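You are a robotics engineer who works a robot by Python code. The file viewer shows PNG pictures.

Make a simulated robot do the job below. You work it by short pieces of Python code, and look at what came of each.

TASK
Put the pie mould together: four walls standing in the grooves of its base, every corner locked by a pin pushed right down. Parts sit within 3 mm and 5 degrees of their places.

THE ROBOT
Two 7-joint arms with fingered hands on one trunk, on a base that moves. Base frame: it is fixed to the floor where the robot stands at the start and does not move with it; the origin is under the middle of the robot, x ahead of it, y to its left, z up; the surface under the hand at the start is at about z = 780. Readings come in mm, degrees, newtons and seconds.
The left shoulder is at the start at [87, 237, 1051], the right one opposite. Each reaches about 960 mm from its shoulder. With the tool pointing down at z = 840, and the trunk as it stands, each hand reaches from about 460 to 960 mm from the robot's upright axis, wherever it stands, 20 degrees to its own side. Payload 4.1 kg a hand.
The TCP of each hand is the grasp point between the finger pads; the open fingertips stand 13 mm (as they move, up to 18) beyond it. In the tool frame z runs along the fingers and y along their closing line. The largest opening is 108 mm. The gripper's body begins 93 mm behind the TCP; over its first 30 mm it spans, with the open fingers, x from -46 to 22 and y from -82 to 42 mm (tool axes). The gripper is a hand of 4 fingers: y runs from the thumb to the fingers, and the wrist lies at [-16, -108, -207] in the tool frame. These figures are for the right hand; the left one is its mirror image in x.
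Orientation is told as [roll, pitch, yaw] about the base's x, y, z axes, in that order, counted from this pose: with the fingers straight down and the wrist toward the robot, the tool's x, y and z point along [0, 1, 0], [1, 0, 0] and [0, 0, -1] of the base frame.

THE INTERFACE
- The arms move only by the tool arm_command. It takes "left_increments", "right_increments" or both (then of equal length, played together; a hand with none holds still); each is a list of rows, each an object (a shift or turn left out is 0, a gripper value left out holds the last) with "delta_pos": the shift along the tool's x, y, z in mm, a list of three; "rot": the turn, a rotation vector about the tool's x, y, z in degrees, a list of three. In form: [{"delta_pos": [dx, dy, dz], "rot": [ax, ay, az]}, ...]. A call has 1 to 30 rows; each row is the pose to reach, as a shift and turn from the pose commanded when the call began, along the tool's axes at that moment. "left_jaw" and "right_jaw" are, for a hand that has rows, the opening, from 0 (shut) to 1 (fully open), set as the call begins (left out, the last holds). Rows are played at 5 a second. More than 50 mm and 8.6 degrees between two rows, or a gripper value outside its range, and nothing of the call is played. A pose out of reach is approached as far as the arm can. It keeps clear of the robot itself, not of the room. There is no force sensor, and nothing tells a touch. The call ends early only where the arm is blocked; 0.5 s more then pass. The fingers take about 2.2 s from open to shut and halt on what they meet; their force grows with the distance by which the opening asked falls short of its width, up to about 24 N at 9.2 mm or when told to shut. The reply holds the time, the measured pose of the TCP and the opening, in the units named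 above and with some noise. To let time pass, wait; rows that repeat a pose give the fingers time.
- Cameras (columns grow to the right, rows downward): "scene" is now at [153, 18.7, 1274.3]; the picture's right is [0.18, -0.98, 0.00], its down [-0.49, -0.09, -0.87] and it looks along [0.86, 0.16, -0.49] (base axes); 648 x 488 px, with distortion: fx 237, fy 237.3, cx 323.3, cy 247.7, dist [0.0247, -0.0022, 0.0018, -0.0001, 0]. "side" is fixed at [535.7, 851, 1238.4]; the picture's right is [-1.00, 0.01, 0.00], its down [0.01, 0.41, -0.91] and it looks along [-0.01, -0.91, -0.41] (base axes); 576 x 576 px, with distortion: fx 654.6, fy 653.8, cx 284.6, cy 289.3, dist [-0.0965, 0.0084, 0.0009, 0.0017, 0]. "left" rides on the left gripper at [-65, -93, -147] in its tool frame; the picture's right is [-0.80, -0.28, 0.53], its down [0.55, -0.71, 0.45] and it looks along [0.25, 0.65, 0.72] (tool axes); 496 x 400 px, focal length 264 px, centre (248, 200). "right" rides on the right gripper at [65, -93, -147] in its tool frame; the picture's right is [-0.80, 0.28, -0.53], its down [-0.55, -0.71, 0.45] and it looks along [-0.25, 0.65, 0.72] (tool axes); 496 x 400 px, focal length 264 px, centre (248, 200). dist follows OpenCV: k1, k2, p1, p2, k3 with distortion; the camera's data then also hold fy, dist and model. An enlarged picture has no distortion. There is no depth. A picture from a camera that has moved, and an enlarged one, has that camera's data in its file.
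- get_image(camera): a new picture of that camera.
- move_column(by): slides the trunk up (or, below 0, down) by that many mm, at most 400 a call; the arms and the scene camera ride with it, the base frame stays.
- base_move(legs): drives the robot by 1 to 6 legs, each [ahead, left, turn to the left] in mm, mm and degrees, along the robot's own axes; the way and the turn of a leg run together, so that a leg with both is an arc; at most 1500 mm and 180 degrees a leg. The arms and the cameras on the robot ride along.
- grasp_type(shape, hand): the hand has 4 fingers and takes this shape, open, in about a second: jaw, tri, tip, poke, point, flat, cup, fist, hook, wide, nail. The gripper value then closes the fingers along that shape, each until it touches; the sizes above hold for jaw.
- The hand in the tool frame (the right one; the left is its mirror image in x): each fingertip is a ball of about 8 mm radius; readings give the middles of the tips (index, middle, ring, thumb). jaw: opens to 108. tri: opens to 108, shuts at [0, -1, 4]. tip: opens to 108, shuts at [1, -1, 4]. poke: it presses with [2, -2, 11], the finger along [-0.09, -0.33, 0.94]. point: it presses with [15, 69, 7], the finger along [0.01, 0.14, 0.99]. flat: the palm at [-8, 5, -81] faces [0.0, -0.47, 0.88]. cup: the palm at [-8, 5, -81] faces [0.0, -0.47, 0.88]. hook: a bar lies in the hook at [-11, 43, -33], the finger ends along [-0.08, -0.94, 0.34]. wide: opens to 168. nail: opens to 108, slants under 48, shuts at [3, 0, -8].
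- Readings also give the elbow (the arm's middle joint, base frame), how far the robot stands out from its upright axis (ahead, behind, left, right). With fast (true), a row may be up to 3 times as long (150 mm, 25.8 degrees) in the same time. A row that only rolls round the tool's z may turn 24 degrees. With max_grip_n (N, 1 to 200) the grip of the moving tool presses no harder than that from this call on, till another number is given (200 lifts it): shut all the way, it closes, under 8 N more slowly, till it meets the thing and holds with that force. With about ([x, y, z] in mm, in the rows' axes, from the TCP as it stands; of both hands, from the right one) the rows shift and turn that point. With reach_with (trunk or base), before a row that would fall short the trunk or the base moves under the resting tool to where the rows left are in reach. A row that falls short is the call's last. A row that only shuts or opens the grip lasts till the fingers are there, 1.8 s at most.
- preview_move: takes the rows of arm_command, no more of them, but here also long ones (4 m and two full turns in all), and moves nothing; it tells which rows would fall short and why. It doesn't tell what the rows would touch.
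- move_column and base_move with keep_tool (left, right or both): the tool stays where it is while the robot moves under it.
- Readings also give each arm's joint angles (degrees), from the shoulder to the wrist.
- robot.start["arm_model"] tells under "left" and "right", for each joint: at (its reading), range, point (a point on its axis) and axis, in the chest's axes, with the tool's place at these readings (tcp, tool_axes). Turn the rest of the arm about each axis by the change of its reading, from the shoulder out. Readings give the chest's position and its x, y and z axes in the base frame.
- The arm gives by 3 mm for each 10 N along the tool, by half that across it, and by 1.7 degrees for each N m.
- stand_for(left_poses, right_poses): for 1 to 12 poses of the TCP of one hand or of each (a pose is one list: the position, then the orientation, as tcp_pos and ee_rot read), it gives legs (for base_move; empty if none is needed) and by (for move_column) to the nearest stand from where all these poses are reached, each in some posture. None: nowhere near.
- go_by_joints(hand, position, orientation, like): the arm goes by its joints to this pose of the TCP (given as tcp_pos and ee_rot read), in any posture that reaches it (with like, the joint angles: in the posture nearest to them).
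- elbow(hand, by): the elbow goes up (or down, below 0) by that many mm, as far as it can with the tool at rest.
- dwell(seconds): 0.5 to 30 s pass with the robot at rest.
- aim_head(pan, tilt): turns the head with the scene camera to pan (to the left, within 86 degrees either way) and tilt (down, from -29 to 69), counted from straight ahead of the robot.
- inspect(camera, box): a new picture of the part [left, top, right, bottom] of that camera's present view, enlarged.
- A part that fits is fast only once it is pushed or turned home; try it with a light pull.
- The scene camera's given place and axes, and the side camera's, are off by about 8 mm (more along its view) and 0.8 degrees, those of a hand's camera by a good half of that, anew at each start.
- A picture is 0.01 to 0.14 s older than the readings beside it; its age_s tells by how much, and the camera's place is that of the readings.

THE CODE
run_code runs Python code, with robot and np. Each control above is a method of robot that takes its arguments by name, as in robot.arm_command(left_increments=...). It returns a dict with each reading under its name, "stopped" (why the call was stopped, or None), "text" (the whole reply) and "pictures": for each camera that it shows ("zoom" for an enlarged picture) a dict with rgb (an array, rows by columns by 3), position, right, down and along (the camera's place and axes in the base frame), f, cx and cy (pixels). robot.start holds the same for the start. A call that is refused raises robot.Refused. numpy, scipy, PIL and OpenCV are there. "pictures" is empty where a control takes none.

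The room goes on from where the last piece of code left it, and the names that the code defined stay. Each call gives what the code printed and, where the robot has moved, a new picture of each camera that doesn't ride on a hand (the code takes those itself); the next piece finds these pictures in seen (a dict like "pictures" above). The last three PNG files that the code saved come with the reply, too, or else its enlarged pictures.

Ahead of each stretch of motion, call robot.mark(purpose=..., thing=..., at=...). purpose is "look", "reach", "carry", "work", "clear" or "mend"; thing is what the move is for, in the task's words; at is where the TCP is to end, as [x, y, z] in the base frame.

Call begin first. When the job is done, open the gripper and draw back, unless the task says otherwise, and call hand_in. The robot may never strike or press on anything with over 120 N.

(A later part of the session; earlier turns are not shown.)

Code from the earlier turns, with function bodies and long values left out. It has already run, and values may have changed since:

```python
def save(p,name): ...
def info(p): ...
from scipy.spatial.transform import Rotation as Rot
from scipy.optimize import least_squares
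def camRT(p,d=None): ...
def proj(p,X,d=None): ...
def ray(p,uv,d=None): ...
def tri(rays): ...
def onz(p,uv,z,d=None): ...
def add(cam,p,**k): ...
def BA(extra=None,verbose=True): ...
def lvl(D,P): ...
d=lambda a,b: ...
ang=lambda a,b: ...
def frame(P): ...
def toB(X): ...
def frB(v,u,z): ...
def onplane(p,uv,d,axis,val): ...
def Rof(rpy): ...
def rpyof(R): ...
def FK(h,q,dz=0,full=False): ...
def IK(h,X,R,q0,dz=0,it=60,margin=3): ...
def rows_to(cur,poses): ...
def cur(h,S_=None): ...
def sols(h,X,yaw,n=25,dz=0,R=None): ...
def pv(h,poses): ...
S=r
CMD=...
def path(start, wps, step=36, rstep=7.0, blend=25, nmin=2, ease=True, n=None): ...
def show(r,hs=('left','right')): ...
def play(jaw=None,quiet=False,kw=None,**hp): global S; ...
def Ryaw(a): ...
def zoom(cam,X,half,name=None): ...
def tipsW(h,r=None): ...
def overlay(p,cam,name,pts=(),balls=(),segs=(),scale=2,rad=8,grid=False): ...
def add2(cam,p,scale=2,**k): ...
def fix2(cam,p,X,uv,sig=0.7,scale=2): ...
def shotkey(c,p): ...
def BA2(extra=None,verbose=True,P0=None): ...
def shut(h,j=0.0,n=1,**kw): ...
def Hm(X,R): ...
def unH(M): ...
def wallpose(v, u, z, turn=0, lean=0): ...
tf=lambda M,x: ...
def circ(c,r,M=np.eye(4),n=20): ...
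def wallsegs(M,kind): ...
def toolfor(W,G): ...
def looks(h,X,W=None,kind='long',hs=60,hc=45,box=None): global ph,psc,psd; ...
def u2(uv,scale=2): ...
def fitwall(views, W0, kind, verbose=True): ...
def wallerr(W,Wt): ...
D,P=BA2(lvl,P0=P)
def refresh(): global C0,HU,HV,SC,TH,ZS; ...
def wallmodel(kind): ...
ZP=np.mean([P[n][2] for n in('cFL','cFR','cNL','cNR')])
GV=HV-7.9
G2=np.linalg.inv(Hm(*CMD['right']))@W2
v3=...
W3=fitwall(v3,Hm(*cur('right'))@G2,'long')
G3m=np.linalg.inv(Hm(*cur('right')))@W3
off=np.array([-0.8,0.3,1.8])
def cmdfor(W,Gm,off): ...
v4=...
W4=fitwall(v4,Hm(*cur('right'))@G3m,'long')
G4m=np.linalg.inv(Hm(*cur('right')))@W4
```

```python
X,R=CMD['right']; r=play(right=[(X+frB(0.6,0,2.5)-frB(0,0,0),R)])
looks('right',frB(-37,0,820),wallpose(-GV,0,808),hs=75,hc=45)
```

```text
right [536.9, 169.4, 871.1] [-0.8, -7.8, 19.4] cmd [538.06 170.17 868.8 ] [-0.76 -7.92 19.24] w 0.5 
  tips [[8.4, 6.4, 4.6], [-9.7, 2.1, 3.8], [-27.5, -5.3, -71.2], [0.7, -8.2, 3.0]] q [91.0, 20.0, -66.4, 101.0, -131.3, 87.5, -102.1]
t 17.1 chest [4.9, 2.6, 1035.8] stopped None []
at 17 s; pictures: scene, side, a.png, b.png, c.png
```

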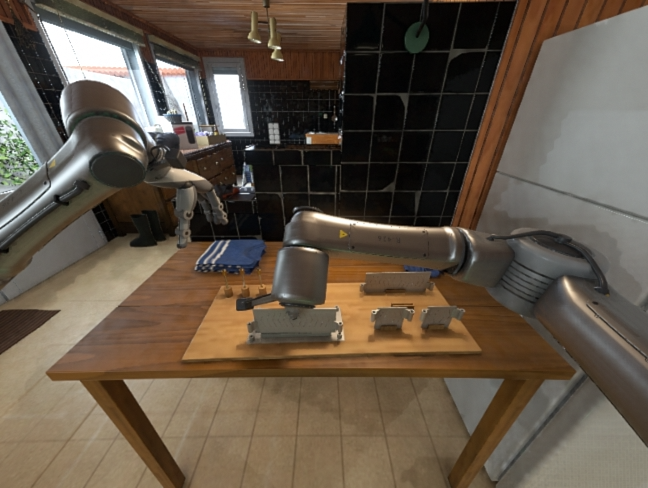

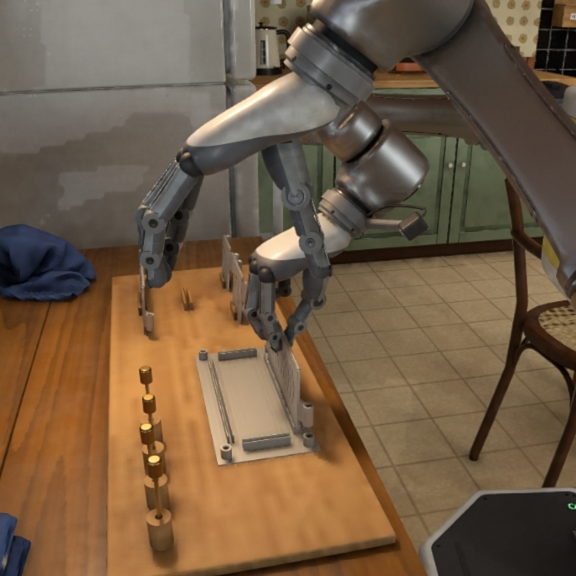

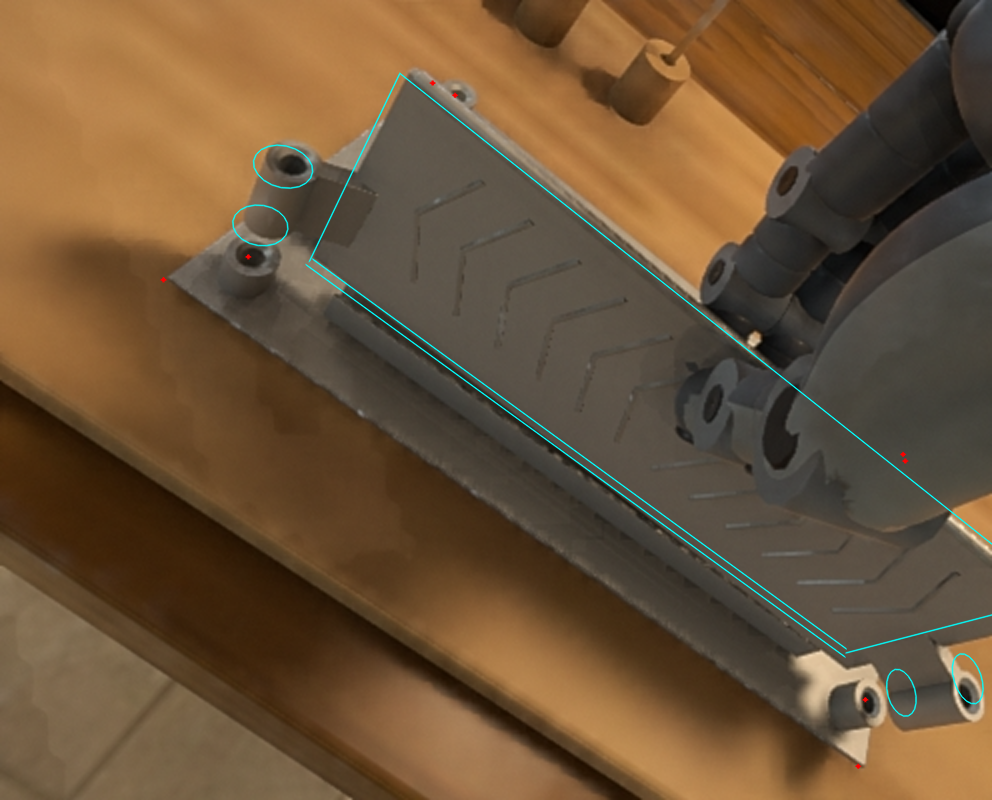

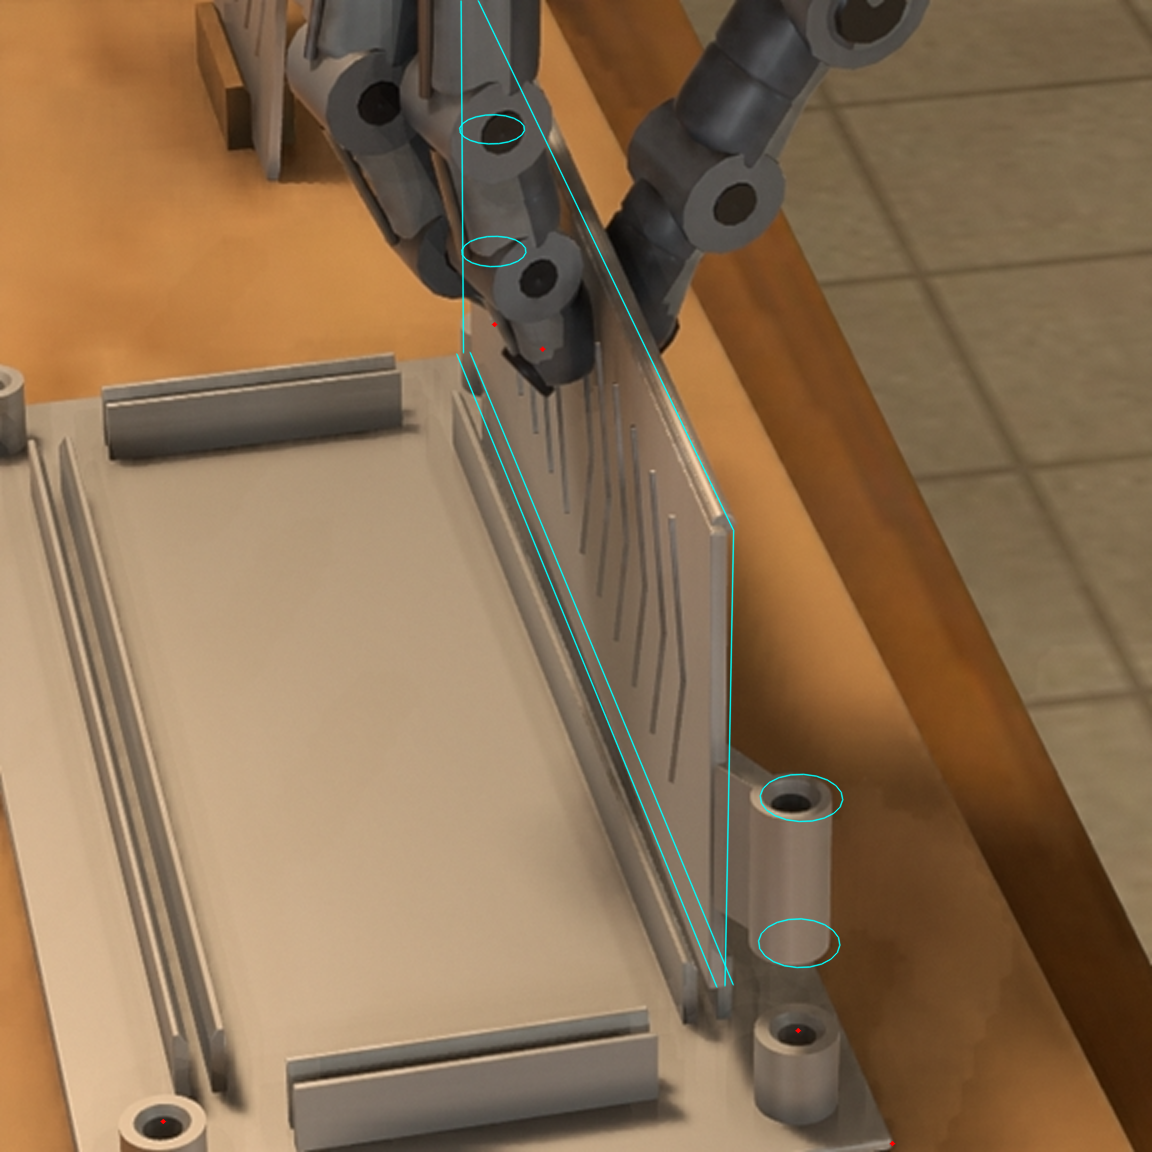

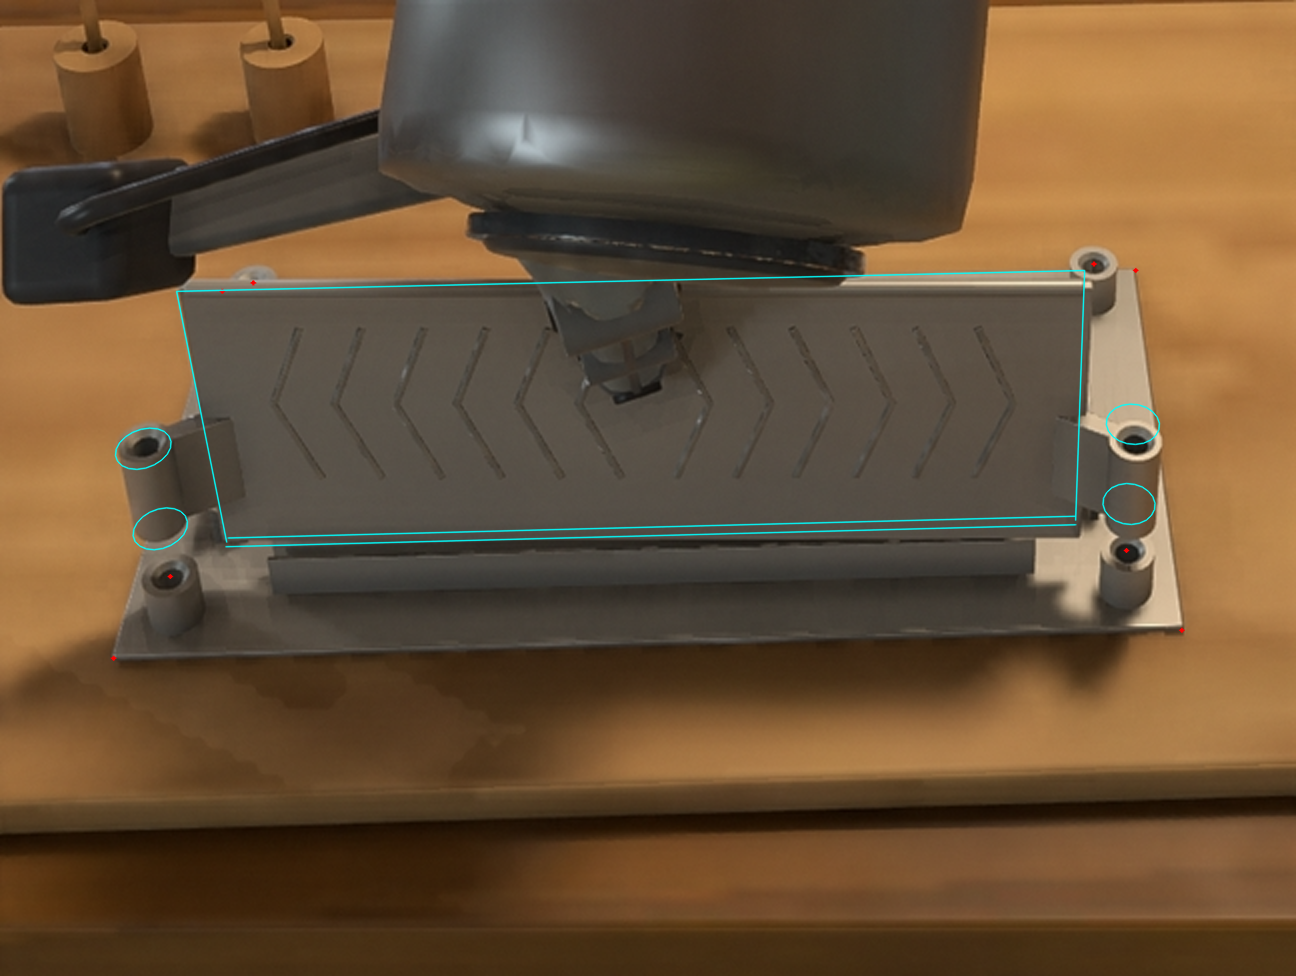

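```python
v5=[('scene',psc,dict(sNL=(169,577),sNR=(1126,551),cNL=(113,658),cNR=(1181,629),sFR=(1093,263)),dict(kL=(146,444),kR=(1135,440),tL=(183,286),tR=(1088,285),boR=(1079,536))),
('side',psd,dict(sFL=(162,1121),sNL=(796,1031)),dict(kL=(791,798),tL=(723,521),bL=(715,986))),
('right',ph,dict(sFL=(458,95),sNL=(250,257),sNR=(869,704),cNL=(168,280),cNR=(864,765)),dict(kL=(291,162),kR=(968,696),tL=(412,72)))]
W5=fitwall(v5,Hm(*cur('right'))@G4m,'long'); print(wallerr(W5,wallpose(-GV,0,808)))
G5=np.linalg.inv(Hm(*CMD['right']))@W5
r=play(right=[toolfor(wallpose(-GV,0,z,0.2),G5) for z in (808.5,808,805.5,803)])
looks('right',frB(-37,0,820),wallpose(-GV,0,803),hs=75,hc=45)
```

```text
rms 0.54 max 1.99
scene [-0.02 -0.01 -0.02 -0.    0.01  0.02]
side [ 0.05 -0.02  0.01  0.    0.01 -0.  ]
right [-0.23  0.13  0.51  0.05 -0.21  0.02]
kL [-43.81 104.91 846.23]
kR [ -48.64 -105.51  844.77]
bL [-36.08  94.21 808.19]
bR [-40.41 -94.64 806.88]
tL [-36.94  93.7  883.65]
tR [-41.27 -95.14 882.34]
(array([ 1.02,  0.22, -0.46]), array([-0.39,  0.12, -1.31]))
right [536.3, 171.2, 865.5] [-0.9, -7.7, 20.8] cmd [538.99 171.13 864.24] [-1.14 -7.75 20.81] w 0.5 
  tips [[8.4, 6.4, 4.6], [-9.7, 2.1, 3.8], [-27.5, -5.3, -71.2], [0.7, -8.2, 3.0]] q [90.6, 20.1, -66.8, 100.9, -131.4, 86.1, -103.2]
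t 18.4 chest [4.9, 2.6, 1035.8] stopped None []
at 18 s; pictures: scene, side, a.png, b.png, c.png
```

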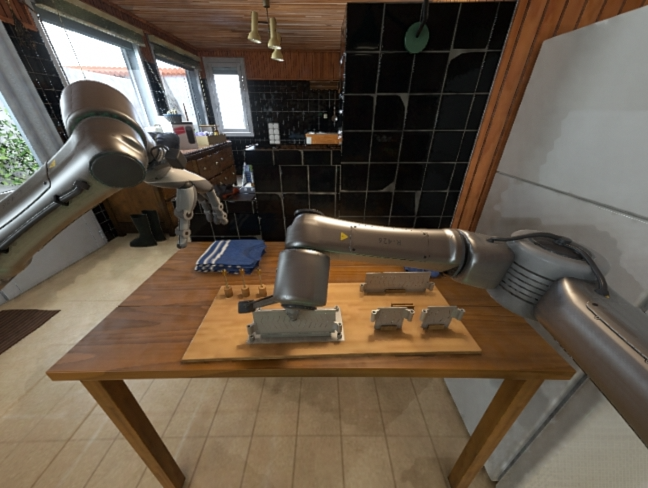

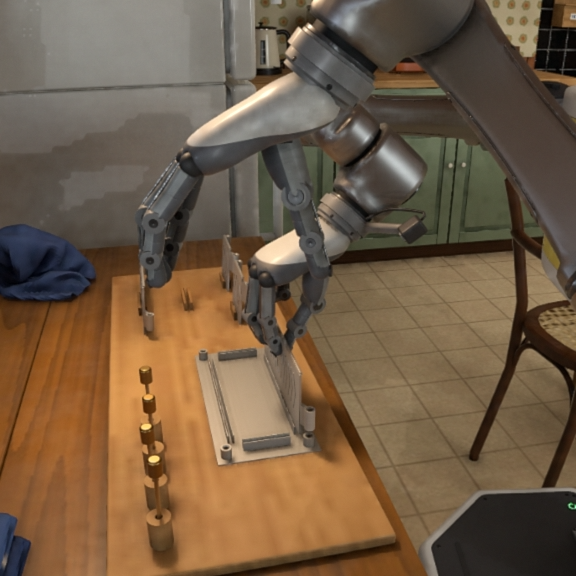

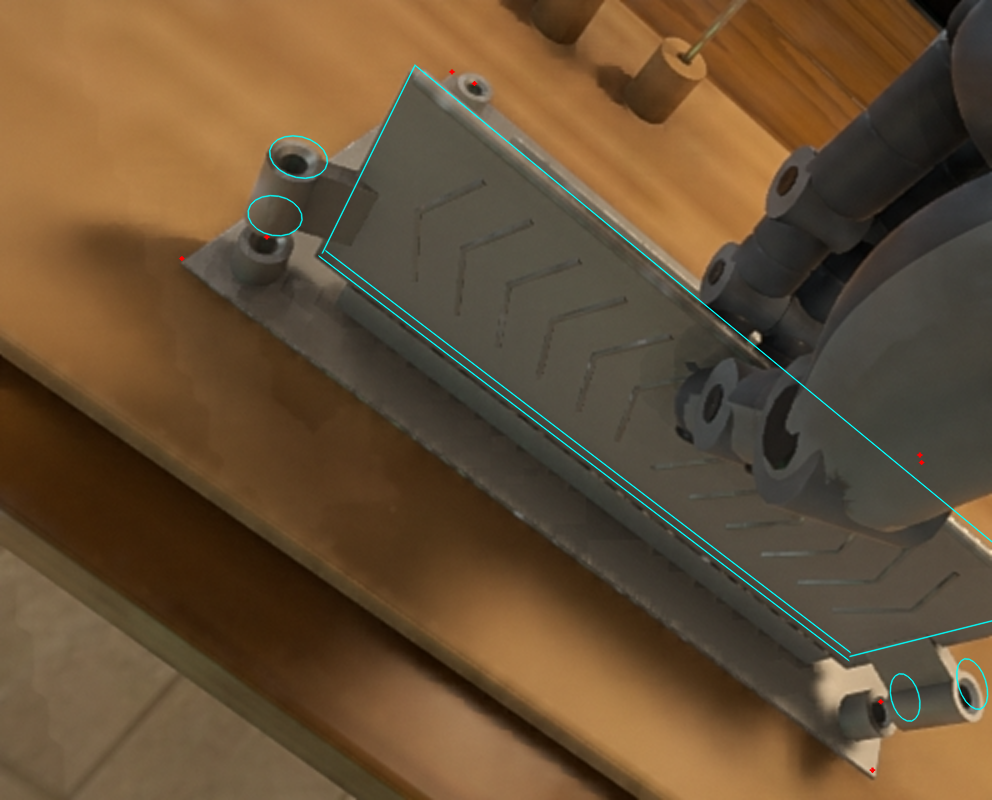

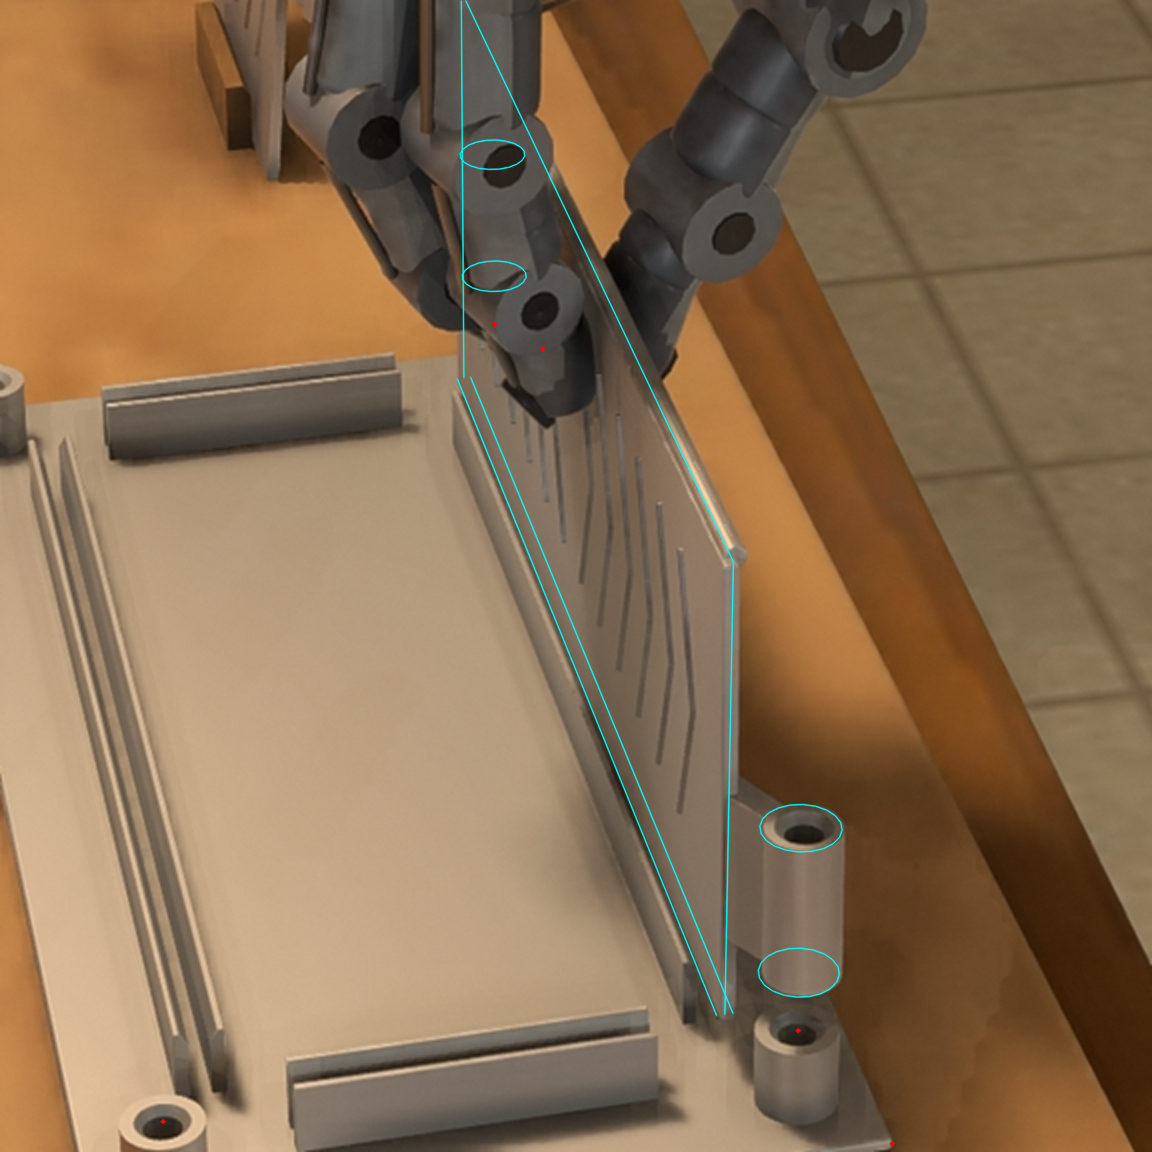

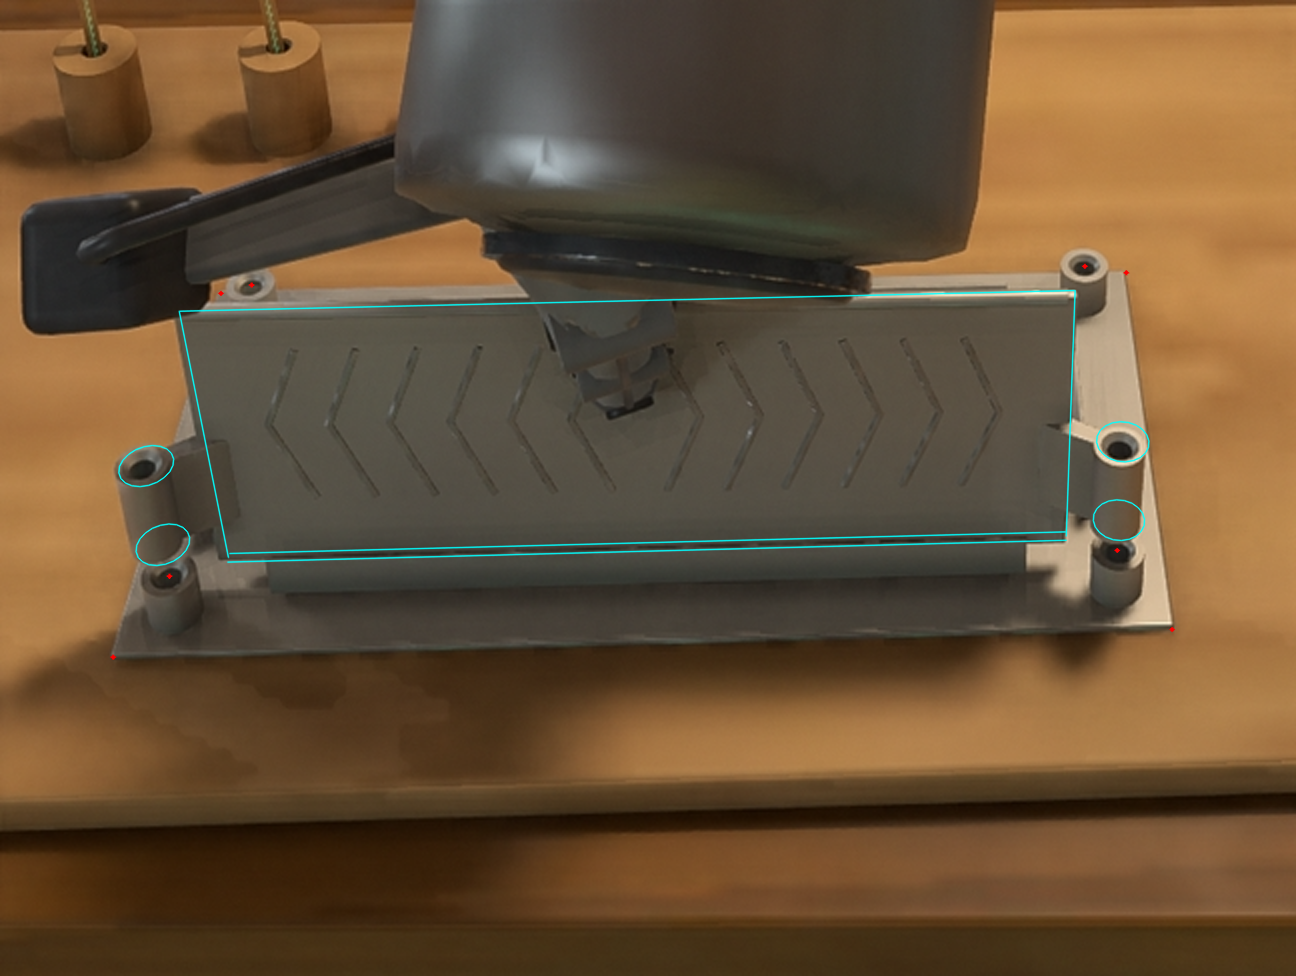

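```python
robot.mark(purpose='carry',thing='near long wall',at=list(toolfor(wallpose(-GV,-0.6,ZP),G5)[0]))
r=play(right=[toolfor(wallpose(-GV+0.3,-0.7,z,0.2),G5) for z in (800,796.5,ZP-0.3)])
looks('right',frB(-37,0,820),wallpose(-GV,0,ZP),hs=75,hc=45)
```

```text
right [537.8, 171.1, 858.6] [-0.9, -7.7, 20.8] cmd [539.44 170.51 855.09] [-1.14 -7.75 20.81] w 0.5 
  tips [[8.4, 6.4, 4.6], [-9.7, 2.1, 3.8], [-27.5, -5.3, -71.2], [0.7, -8.2, 3.0]] q [90.1, 20.0, -67.5, 100.9, -132.1, 85.7, -102.9]
t 19.5 chest [4.6, 2.6, 1035.9] stopped None []
at 19 s; pictures: scene, side, a.png, b.png, c.png
```

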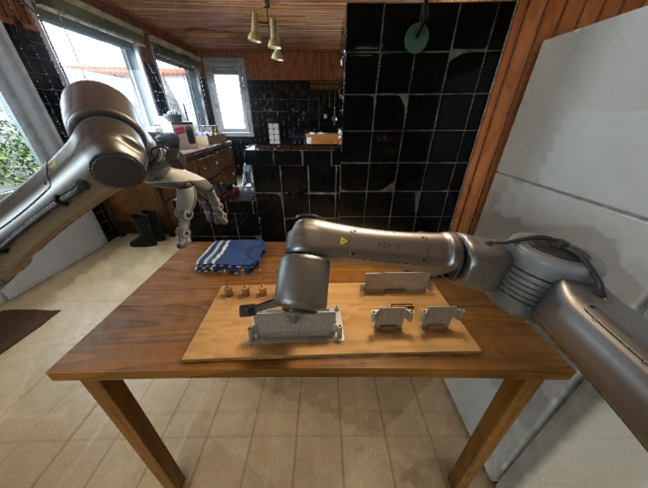

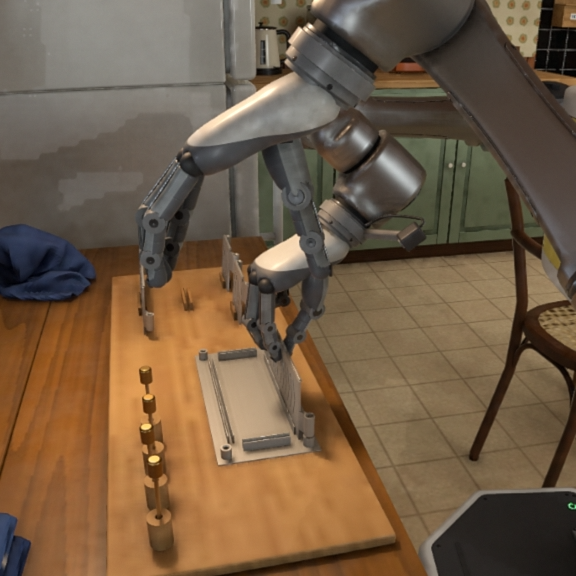

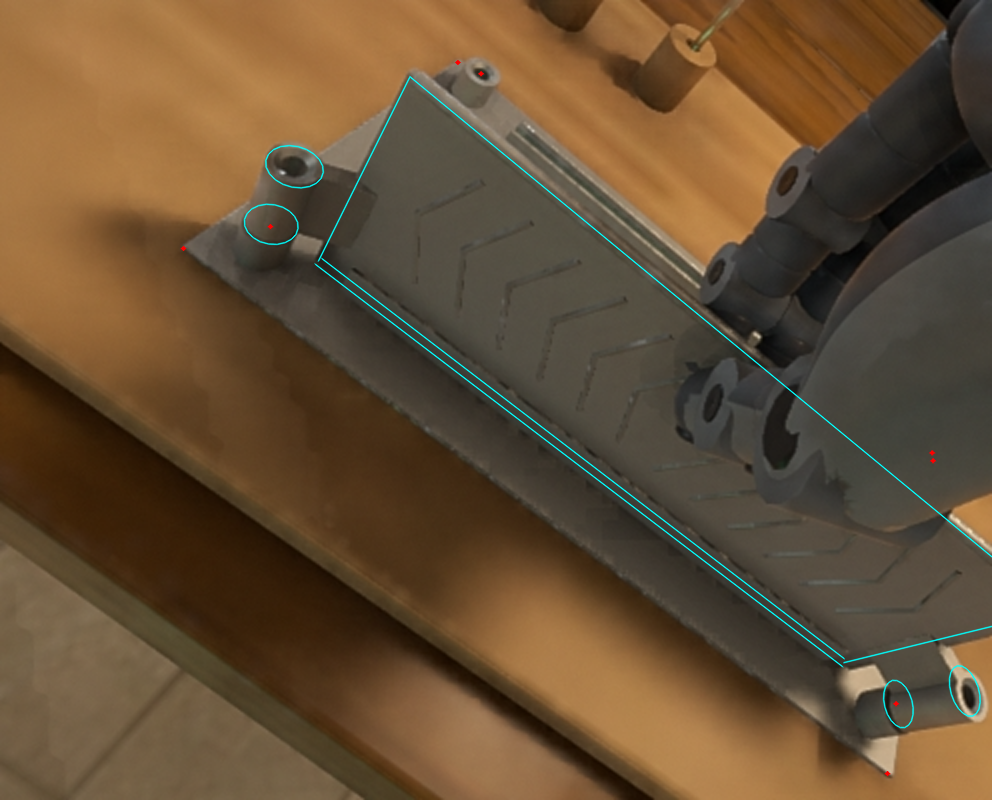

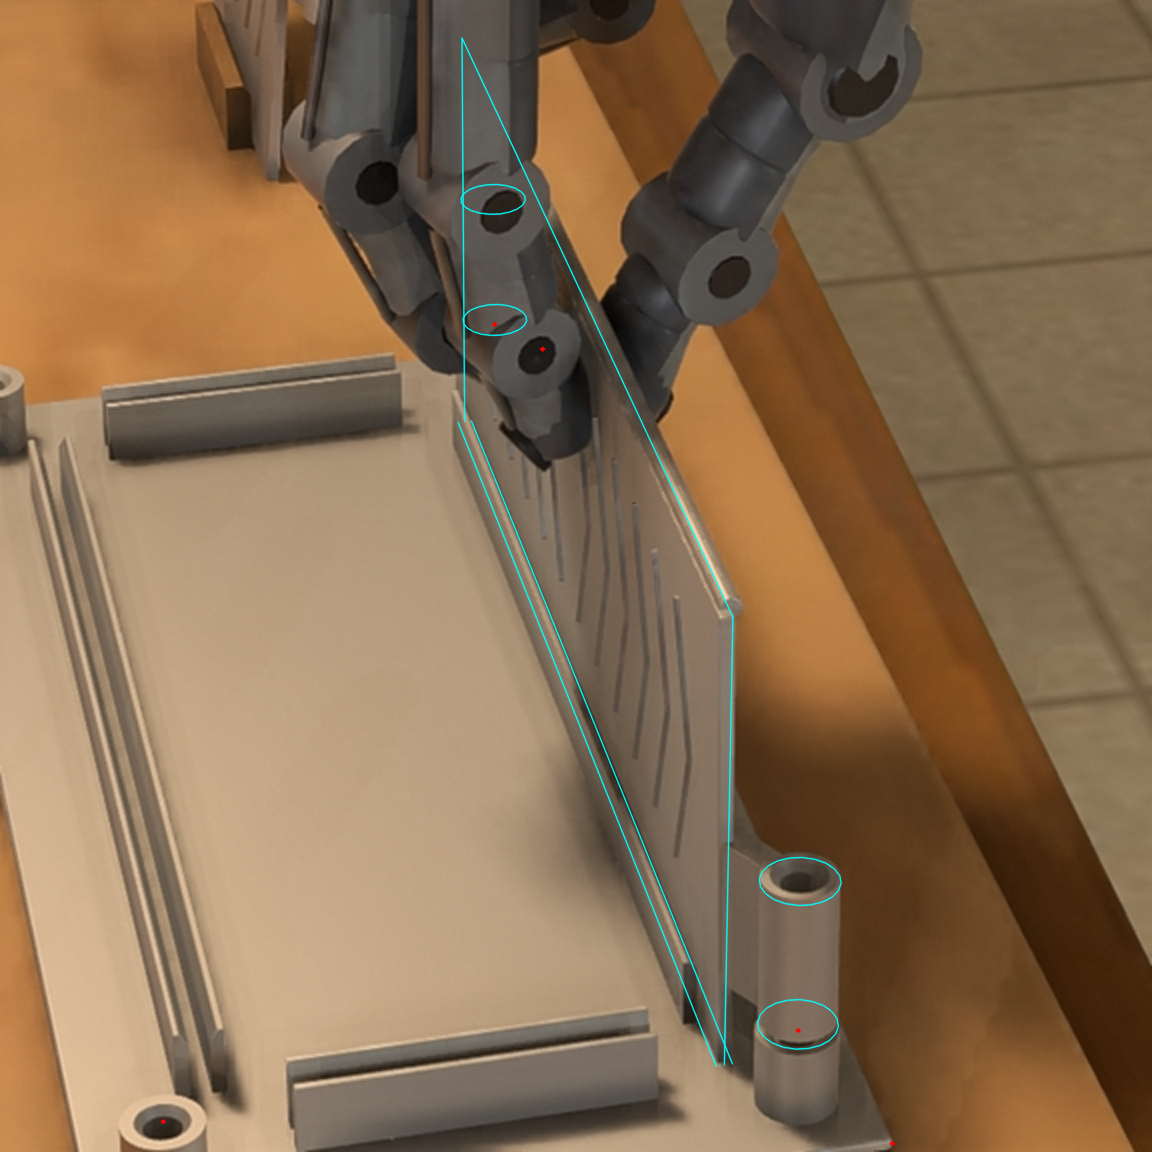

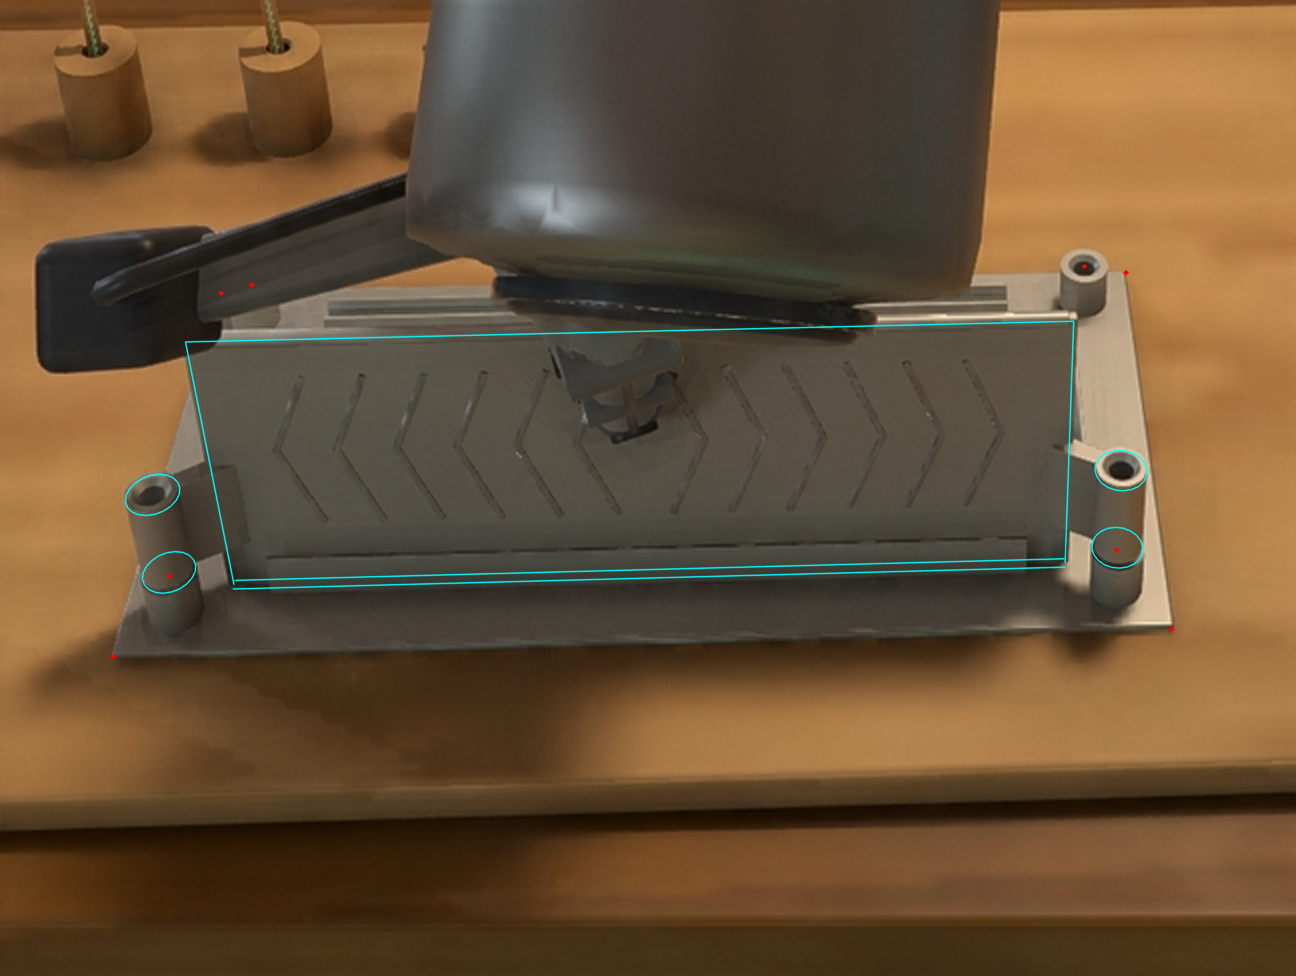

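```python
for n in ('AkL','AkR','AtL','AtR','CkL','CkR','CtL','CtR','DkL','DkR','DtL','DtR'): print(n,toB(P[n]))
G5m=np.linalg.inv(Hm(*cur('right')))@wallpose(-GV,0,ZP); print(G5m)
def rackpose(k,kind):
    m=wallmodel(kind); names=['kL','kR','tL','tR']
    def res(x): 
        W=wallpose(x[0],x[1],x[2],x[3],x[4]); return np.r_[np.ravel([tf(W,m[n])-P[k+n] for n in names]),(x[4]-3.3)/1.0]
    c=toB((P[k+'tL']+P[k+'tR'])/2); s=least_squares(res,[c[0]+4,c[1],793,0,3]); print(k,s.x,np.abs(s.fun).max()); return s.x
xA=rackpose('A','long'); xC=rackpose('C','short'); xD=rackpose('D','short')
def gripG(tilt=6.5,yaw=5.0,depth=59.0,hand='left',y0=-2.2):
    # wall in the tool frame, knuckle side toward the thumb
    s=1 if hand=='right' else -1
    R0_=np.array([[0,-1,0],[-1,0,0],[0,0,-1.]])
    R=Rot.from_euler('z',s*yaw,degrees=True).as_matrix()@Rot.from_euler('x',tilt,degrees=True).as_matrix()@R0_
    return Hm(np.array([0,y0,3.5])-R[:,2]*depth,R)
print(gripG(7.5,8.2,hand='right'))
GL=gripG(6.5,5.0)
WA=wallpose(*xA); gA=toolfor(WA,GL); print(gA[0],rpyof(gA[1]))
gF=toolfor(wallpose(GV,0,ZP,-180),gripG(7.5,8.2)); print(gF[0],rpyof(gF[1]))
```

```text
AkL [ 110.41 -185.04  830.78]
AkR [ 109.66 -395.25  830.77]
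AtL [ 115.7  -196.02  868.71]
AtR [ 115.35 -384.88  868.69]
CkL [ -32.35 -185.39  862.87]
CkR [ -32.64 -275.49  862.86]
CtL [ -25.19 -196.57  868.75]
CtR [ -25.5  -264.58  868.7 ]
DkL [ -32.1  -305.56  862.85]
DkR [ -32.5  -395.48  863.  ]
DtL [ -25.49 -316.17  868.68]
DtR [ -25.43 -385.14  868.77]
[[  0.14  -0.99  -0.02  -0.34]
 [ -0.98  -0.15   0.13 -11.17]
 [ -0.13  -0.    -0.99  63.54]
 [  0.     0.     0.     1.  ]]
A [ 120.13 -290.32  793.33   -0.16    3.09] 0.2939489785181877
C [ -20.44 -230.54  793.34   -0.22    3.3 ] 0.3050442223557184
D [ -20.37 -350.61  793.37   -0.15    3.32] 0.21532668107860786
[[ 0.14 -0.99 -0.02  1.1 ]
 [-0.98 -0.14  0.13 -9.82]
 [-0.13  0.   -0.99 62.  ]
 [ 0.    0.    0.    1.  ]]
[750.15 -81.54 856.06] [ 0.84 -9.56  7.11]
[606.88 184.81 856.9 ] [   1.08   -7.42 -175.92]
at 19 s; pictures: none, as the robot has not moved
```

```python
def upz(p,dz): return (p[0]+[0,0,dz],p[1])
Rp=[upz(CMD['right'],50),(np.array([520,-120,965.]),Rof([0,0,10])),(np.array([440,-450,980.]),Rof([0,0,0]))]
Lp=[(np.array([650,200,1010.]),Rof([0,-3,2])),upz(gA,85),upz(gA,38)]
def turnpath(G0,G1_):
    out=[]
    for k,(v,u,z,t) in enumerate([(120,-290,850,0),(120,-240,900,-15),(105,-170,900,-50),(85,-100,900,-90),(60,-45,900,-130),(42,-10,895,-165),(GV,0,870,-180),(GV,0,ZP,-180)]):
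        out.append(toolfor(wallpose(v,u,z,t),G1_))
    return out
tp_=turnpath(GL,gripG(7.5,8.2))
Lall=[CMD['left']]*2+Lp+[gA]+tp_
Rall=Rp+[Rp[-1]]*(len(Lall)-3)
r=robot.preview_move(left_increments=rows_to(CMD['left'],Lall),right_increments=rows_to(CMD['right'],Rall)); print(r['text'])
q=np.array(S['left_joint angles'])
for X,R in Lall:
    q,e=IK('left',X,R,q,dz=-7); print(X,rpyof(R),q,round(e,1))
```

```text
every row is in reach
left fingertips at the last pose, as now bent (base frame): [[545.0, 189.0, 862.0], [545.0, 170.0, 862.0], [547.0, 152.0, 867.0], [667.0, 182.0, 849.0]]
right fingertips at the last pose, as now bent (base frame): [[444.0, -443.0, 976.0], [441.0, -461.0, 976.0], [433.0, -478.0, 1051.0], [430.0, -450.0, 978.0]]
[ 566.   367.  1045.8] [-0.05  0.2   0.  ] [  51.42   73.91  -10.57  124.41   76.04 -102.93   50.52] 0.1
[ 566.   367.  1045.8] [-0.05  0.2   0.  ] [  51.42   73.91  -10.57  124.41   76.04 -102.93   50.52] 0.1
[ 650.  200. 1010.] [ 0. -3.  2.] [  67.94   52.71  -35.46  119.05   56.6  -105.11   65.09] 0.0
[750.15 -81.54 941.06] [ 0.84 -9.56  7.11] [ 83.66  16.09 -59.93  81.29  34.78 -95.8   78.25] 0.1
[750.15 -81.54 894.06] [ 0.84 -9.56  7.11] [ 79.87  15.61 -62.53  81.71  31.8  -93.32  80.22] 0.0
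[750.15 -81.54 856.06] [ 0.84 -9.56  7.11] [ 76.97  15.08 -64.7   81.29  29.37 -91.    81.73] 0.0
[753.21 -80.67 912.75] [ 1.08 -7.42  4.08] [ 81.66  16.42 -60.66  80.75  35.8  -92.28  75.84] 0.0
[742.47 -32.28 962.75] [  1.08  -7.42 -10.92] [ 80.5   27.27 -54.85  92.19  43.81 -87.49  61.53] 0.0
[712.32  32.   962.75] [  1.08  -7.42 -45.92] [ 73.98  41.85 -47.28 100.89  68.01 -70.77  24.14] 0.0
[676.72  95.66 962.75] [  1.08  -7.42 -85.92] [ 73.61  47.81 -40.73  90.32 106.49 -76.88 -29.62] 0.0
[639.41 144.41 962.75] [   1.08   -7.42 -125.92] [  77.03   43.46  -37.87   74.17  123.25 -105.89  -66.81] 0.2
[613.76 175.61 957.75] [   1.08   -7.42 -160.92] [ 102.1    44.87  -88.24   64.18  150.35 -111.6  -114.28] 0.1
[606.88 184.81 932.75] [   1.08   -7.42 -175.92] [ 107.48   40.92 -103.11   65.38  152.07 -112.   -133.47] 0.0
[606.88 184.81 856.9 ] [   1.08   -7.42 -175.92] [ 101.98   39.33 -104.56   67.35  148.64 -105.36 -135.69] 0.1
at 19 s; pictures: scene, side
```

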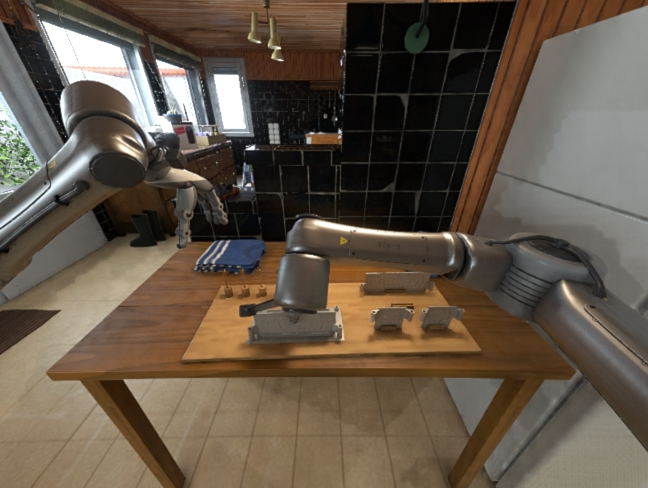

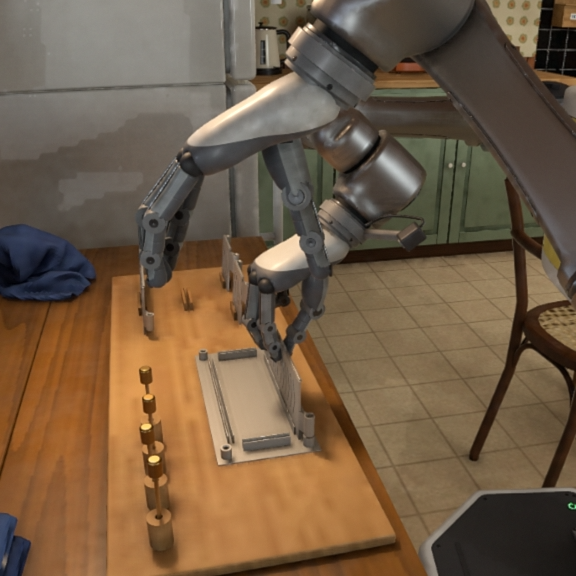

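```python
robot.mark(purpose='clear',thing='near long wall',at=list(Rp[-1][0]))
r=shut('right',0.25)
pr=path(CMD['right'],Rp,step=42,blend=25)
r=play(right=pr)
robot.mark(purpose='reach',thing='far long wall',at=list(gA[0]))
S=robot.grasp_type(shape='tri',hand='left')
CMD['left']=(CMD['left'][0],CMD['left'][1]); print(S['left_tcp_pos'],S['left_ee_rot'])
r=play(left=path(CMD['left'],Lp,step=40),jaw={'left':0.3}); print(r['left_elbow'])
S3=S
L3=robot.inspect(camera='left',box=[126,130,496,400])['pictures']['zoom']
s8=zoom('side',frB(110,-290,865),60); z8=zoom('scene',frB(-10,0,830),45)
pts=[P[n] for n in P if n[0] in 'scACD']
overlay(L3,'left','a.png',pts,tipsW('left')); overlay(s8,'side','b.png',pts,tipsW('left')); overlay(z8,'scene','c.png',pts,segs=wallsegs(wallpose(-GV,0,ZP),'long'))
```

```text
right [537.4, 169.6, 857.2] [-0.9, -7.7, 20.7] cmd [539.44 170.51 855.09] [-1.14 -7.75 20.81] w 26.1 
  tips [[9.0, 21.5, 3.7], [-9.5, 21.2, 4.3], [-26.9, -6.7, -59.8], [-1.0, -22.3, 2.9]] q [90.8, 20.3, -67.1, 100.8, -131.2, 85.8, -103.1]
t 21.0 chest [3.5, 1.7, 1025.4] stopped None []
right [438.4, -447.9, 980.8] [0.2, -0.1, -0.2] cmd [ 440. -450.  980.] [0. 0. 0.] w 26.2 
  tips [[9.0, 21.5, 3.7], [-9.5, 21.2, 4.3], [-26.9, -6.7, -59.8], [-1.0, -22.3, 2.9]] q [60.1, 126.1, -56.4, 118.9, -72.2, 49.9, -163.8]
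t 25.9 chest [3.5, 0.1, 1025.0] stopped None []
[565.3, 366.5, 1046.0] [0.0, 0.2, 0.0]
left [749.6, -81.7, 896.2] [0.9, -9.8, 7.0] cmd [750.15 -81.54 894.06] [ 0.84 -9.56  7.11] w 31.1 
  tips [[-8.9, 22.9, 4.5], [10.2, 23.2, 3.3], [27.0, -7.8, -60.3], [1.7, -24.7, 3.5]] q [83.5, 18.3, -66.4, 83.9, 36.6, -92.5, 83.6]
t 31.1 chest [4.0, -2.3, 1024.7] stopped None []
[475.0, 221.8, 1008.5]
at 31 s; pictures: scene, side, a.png, b.png, c.png
```

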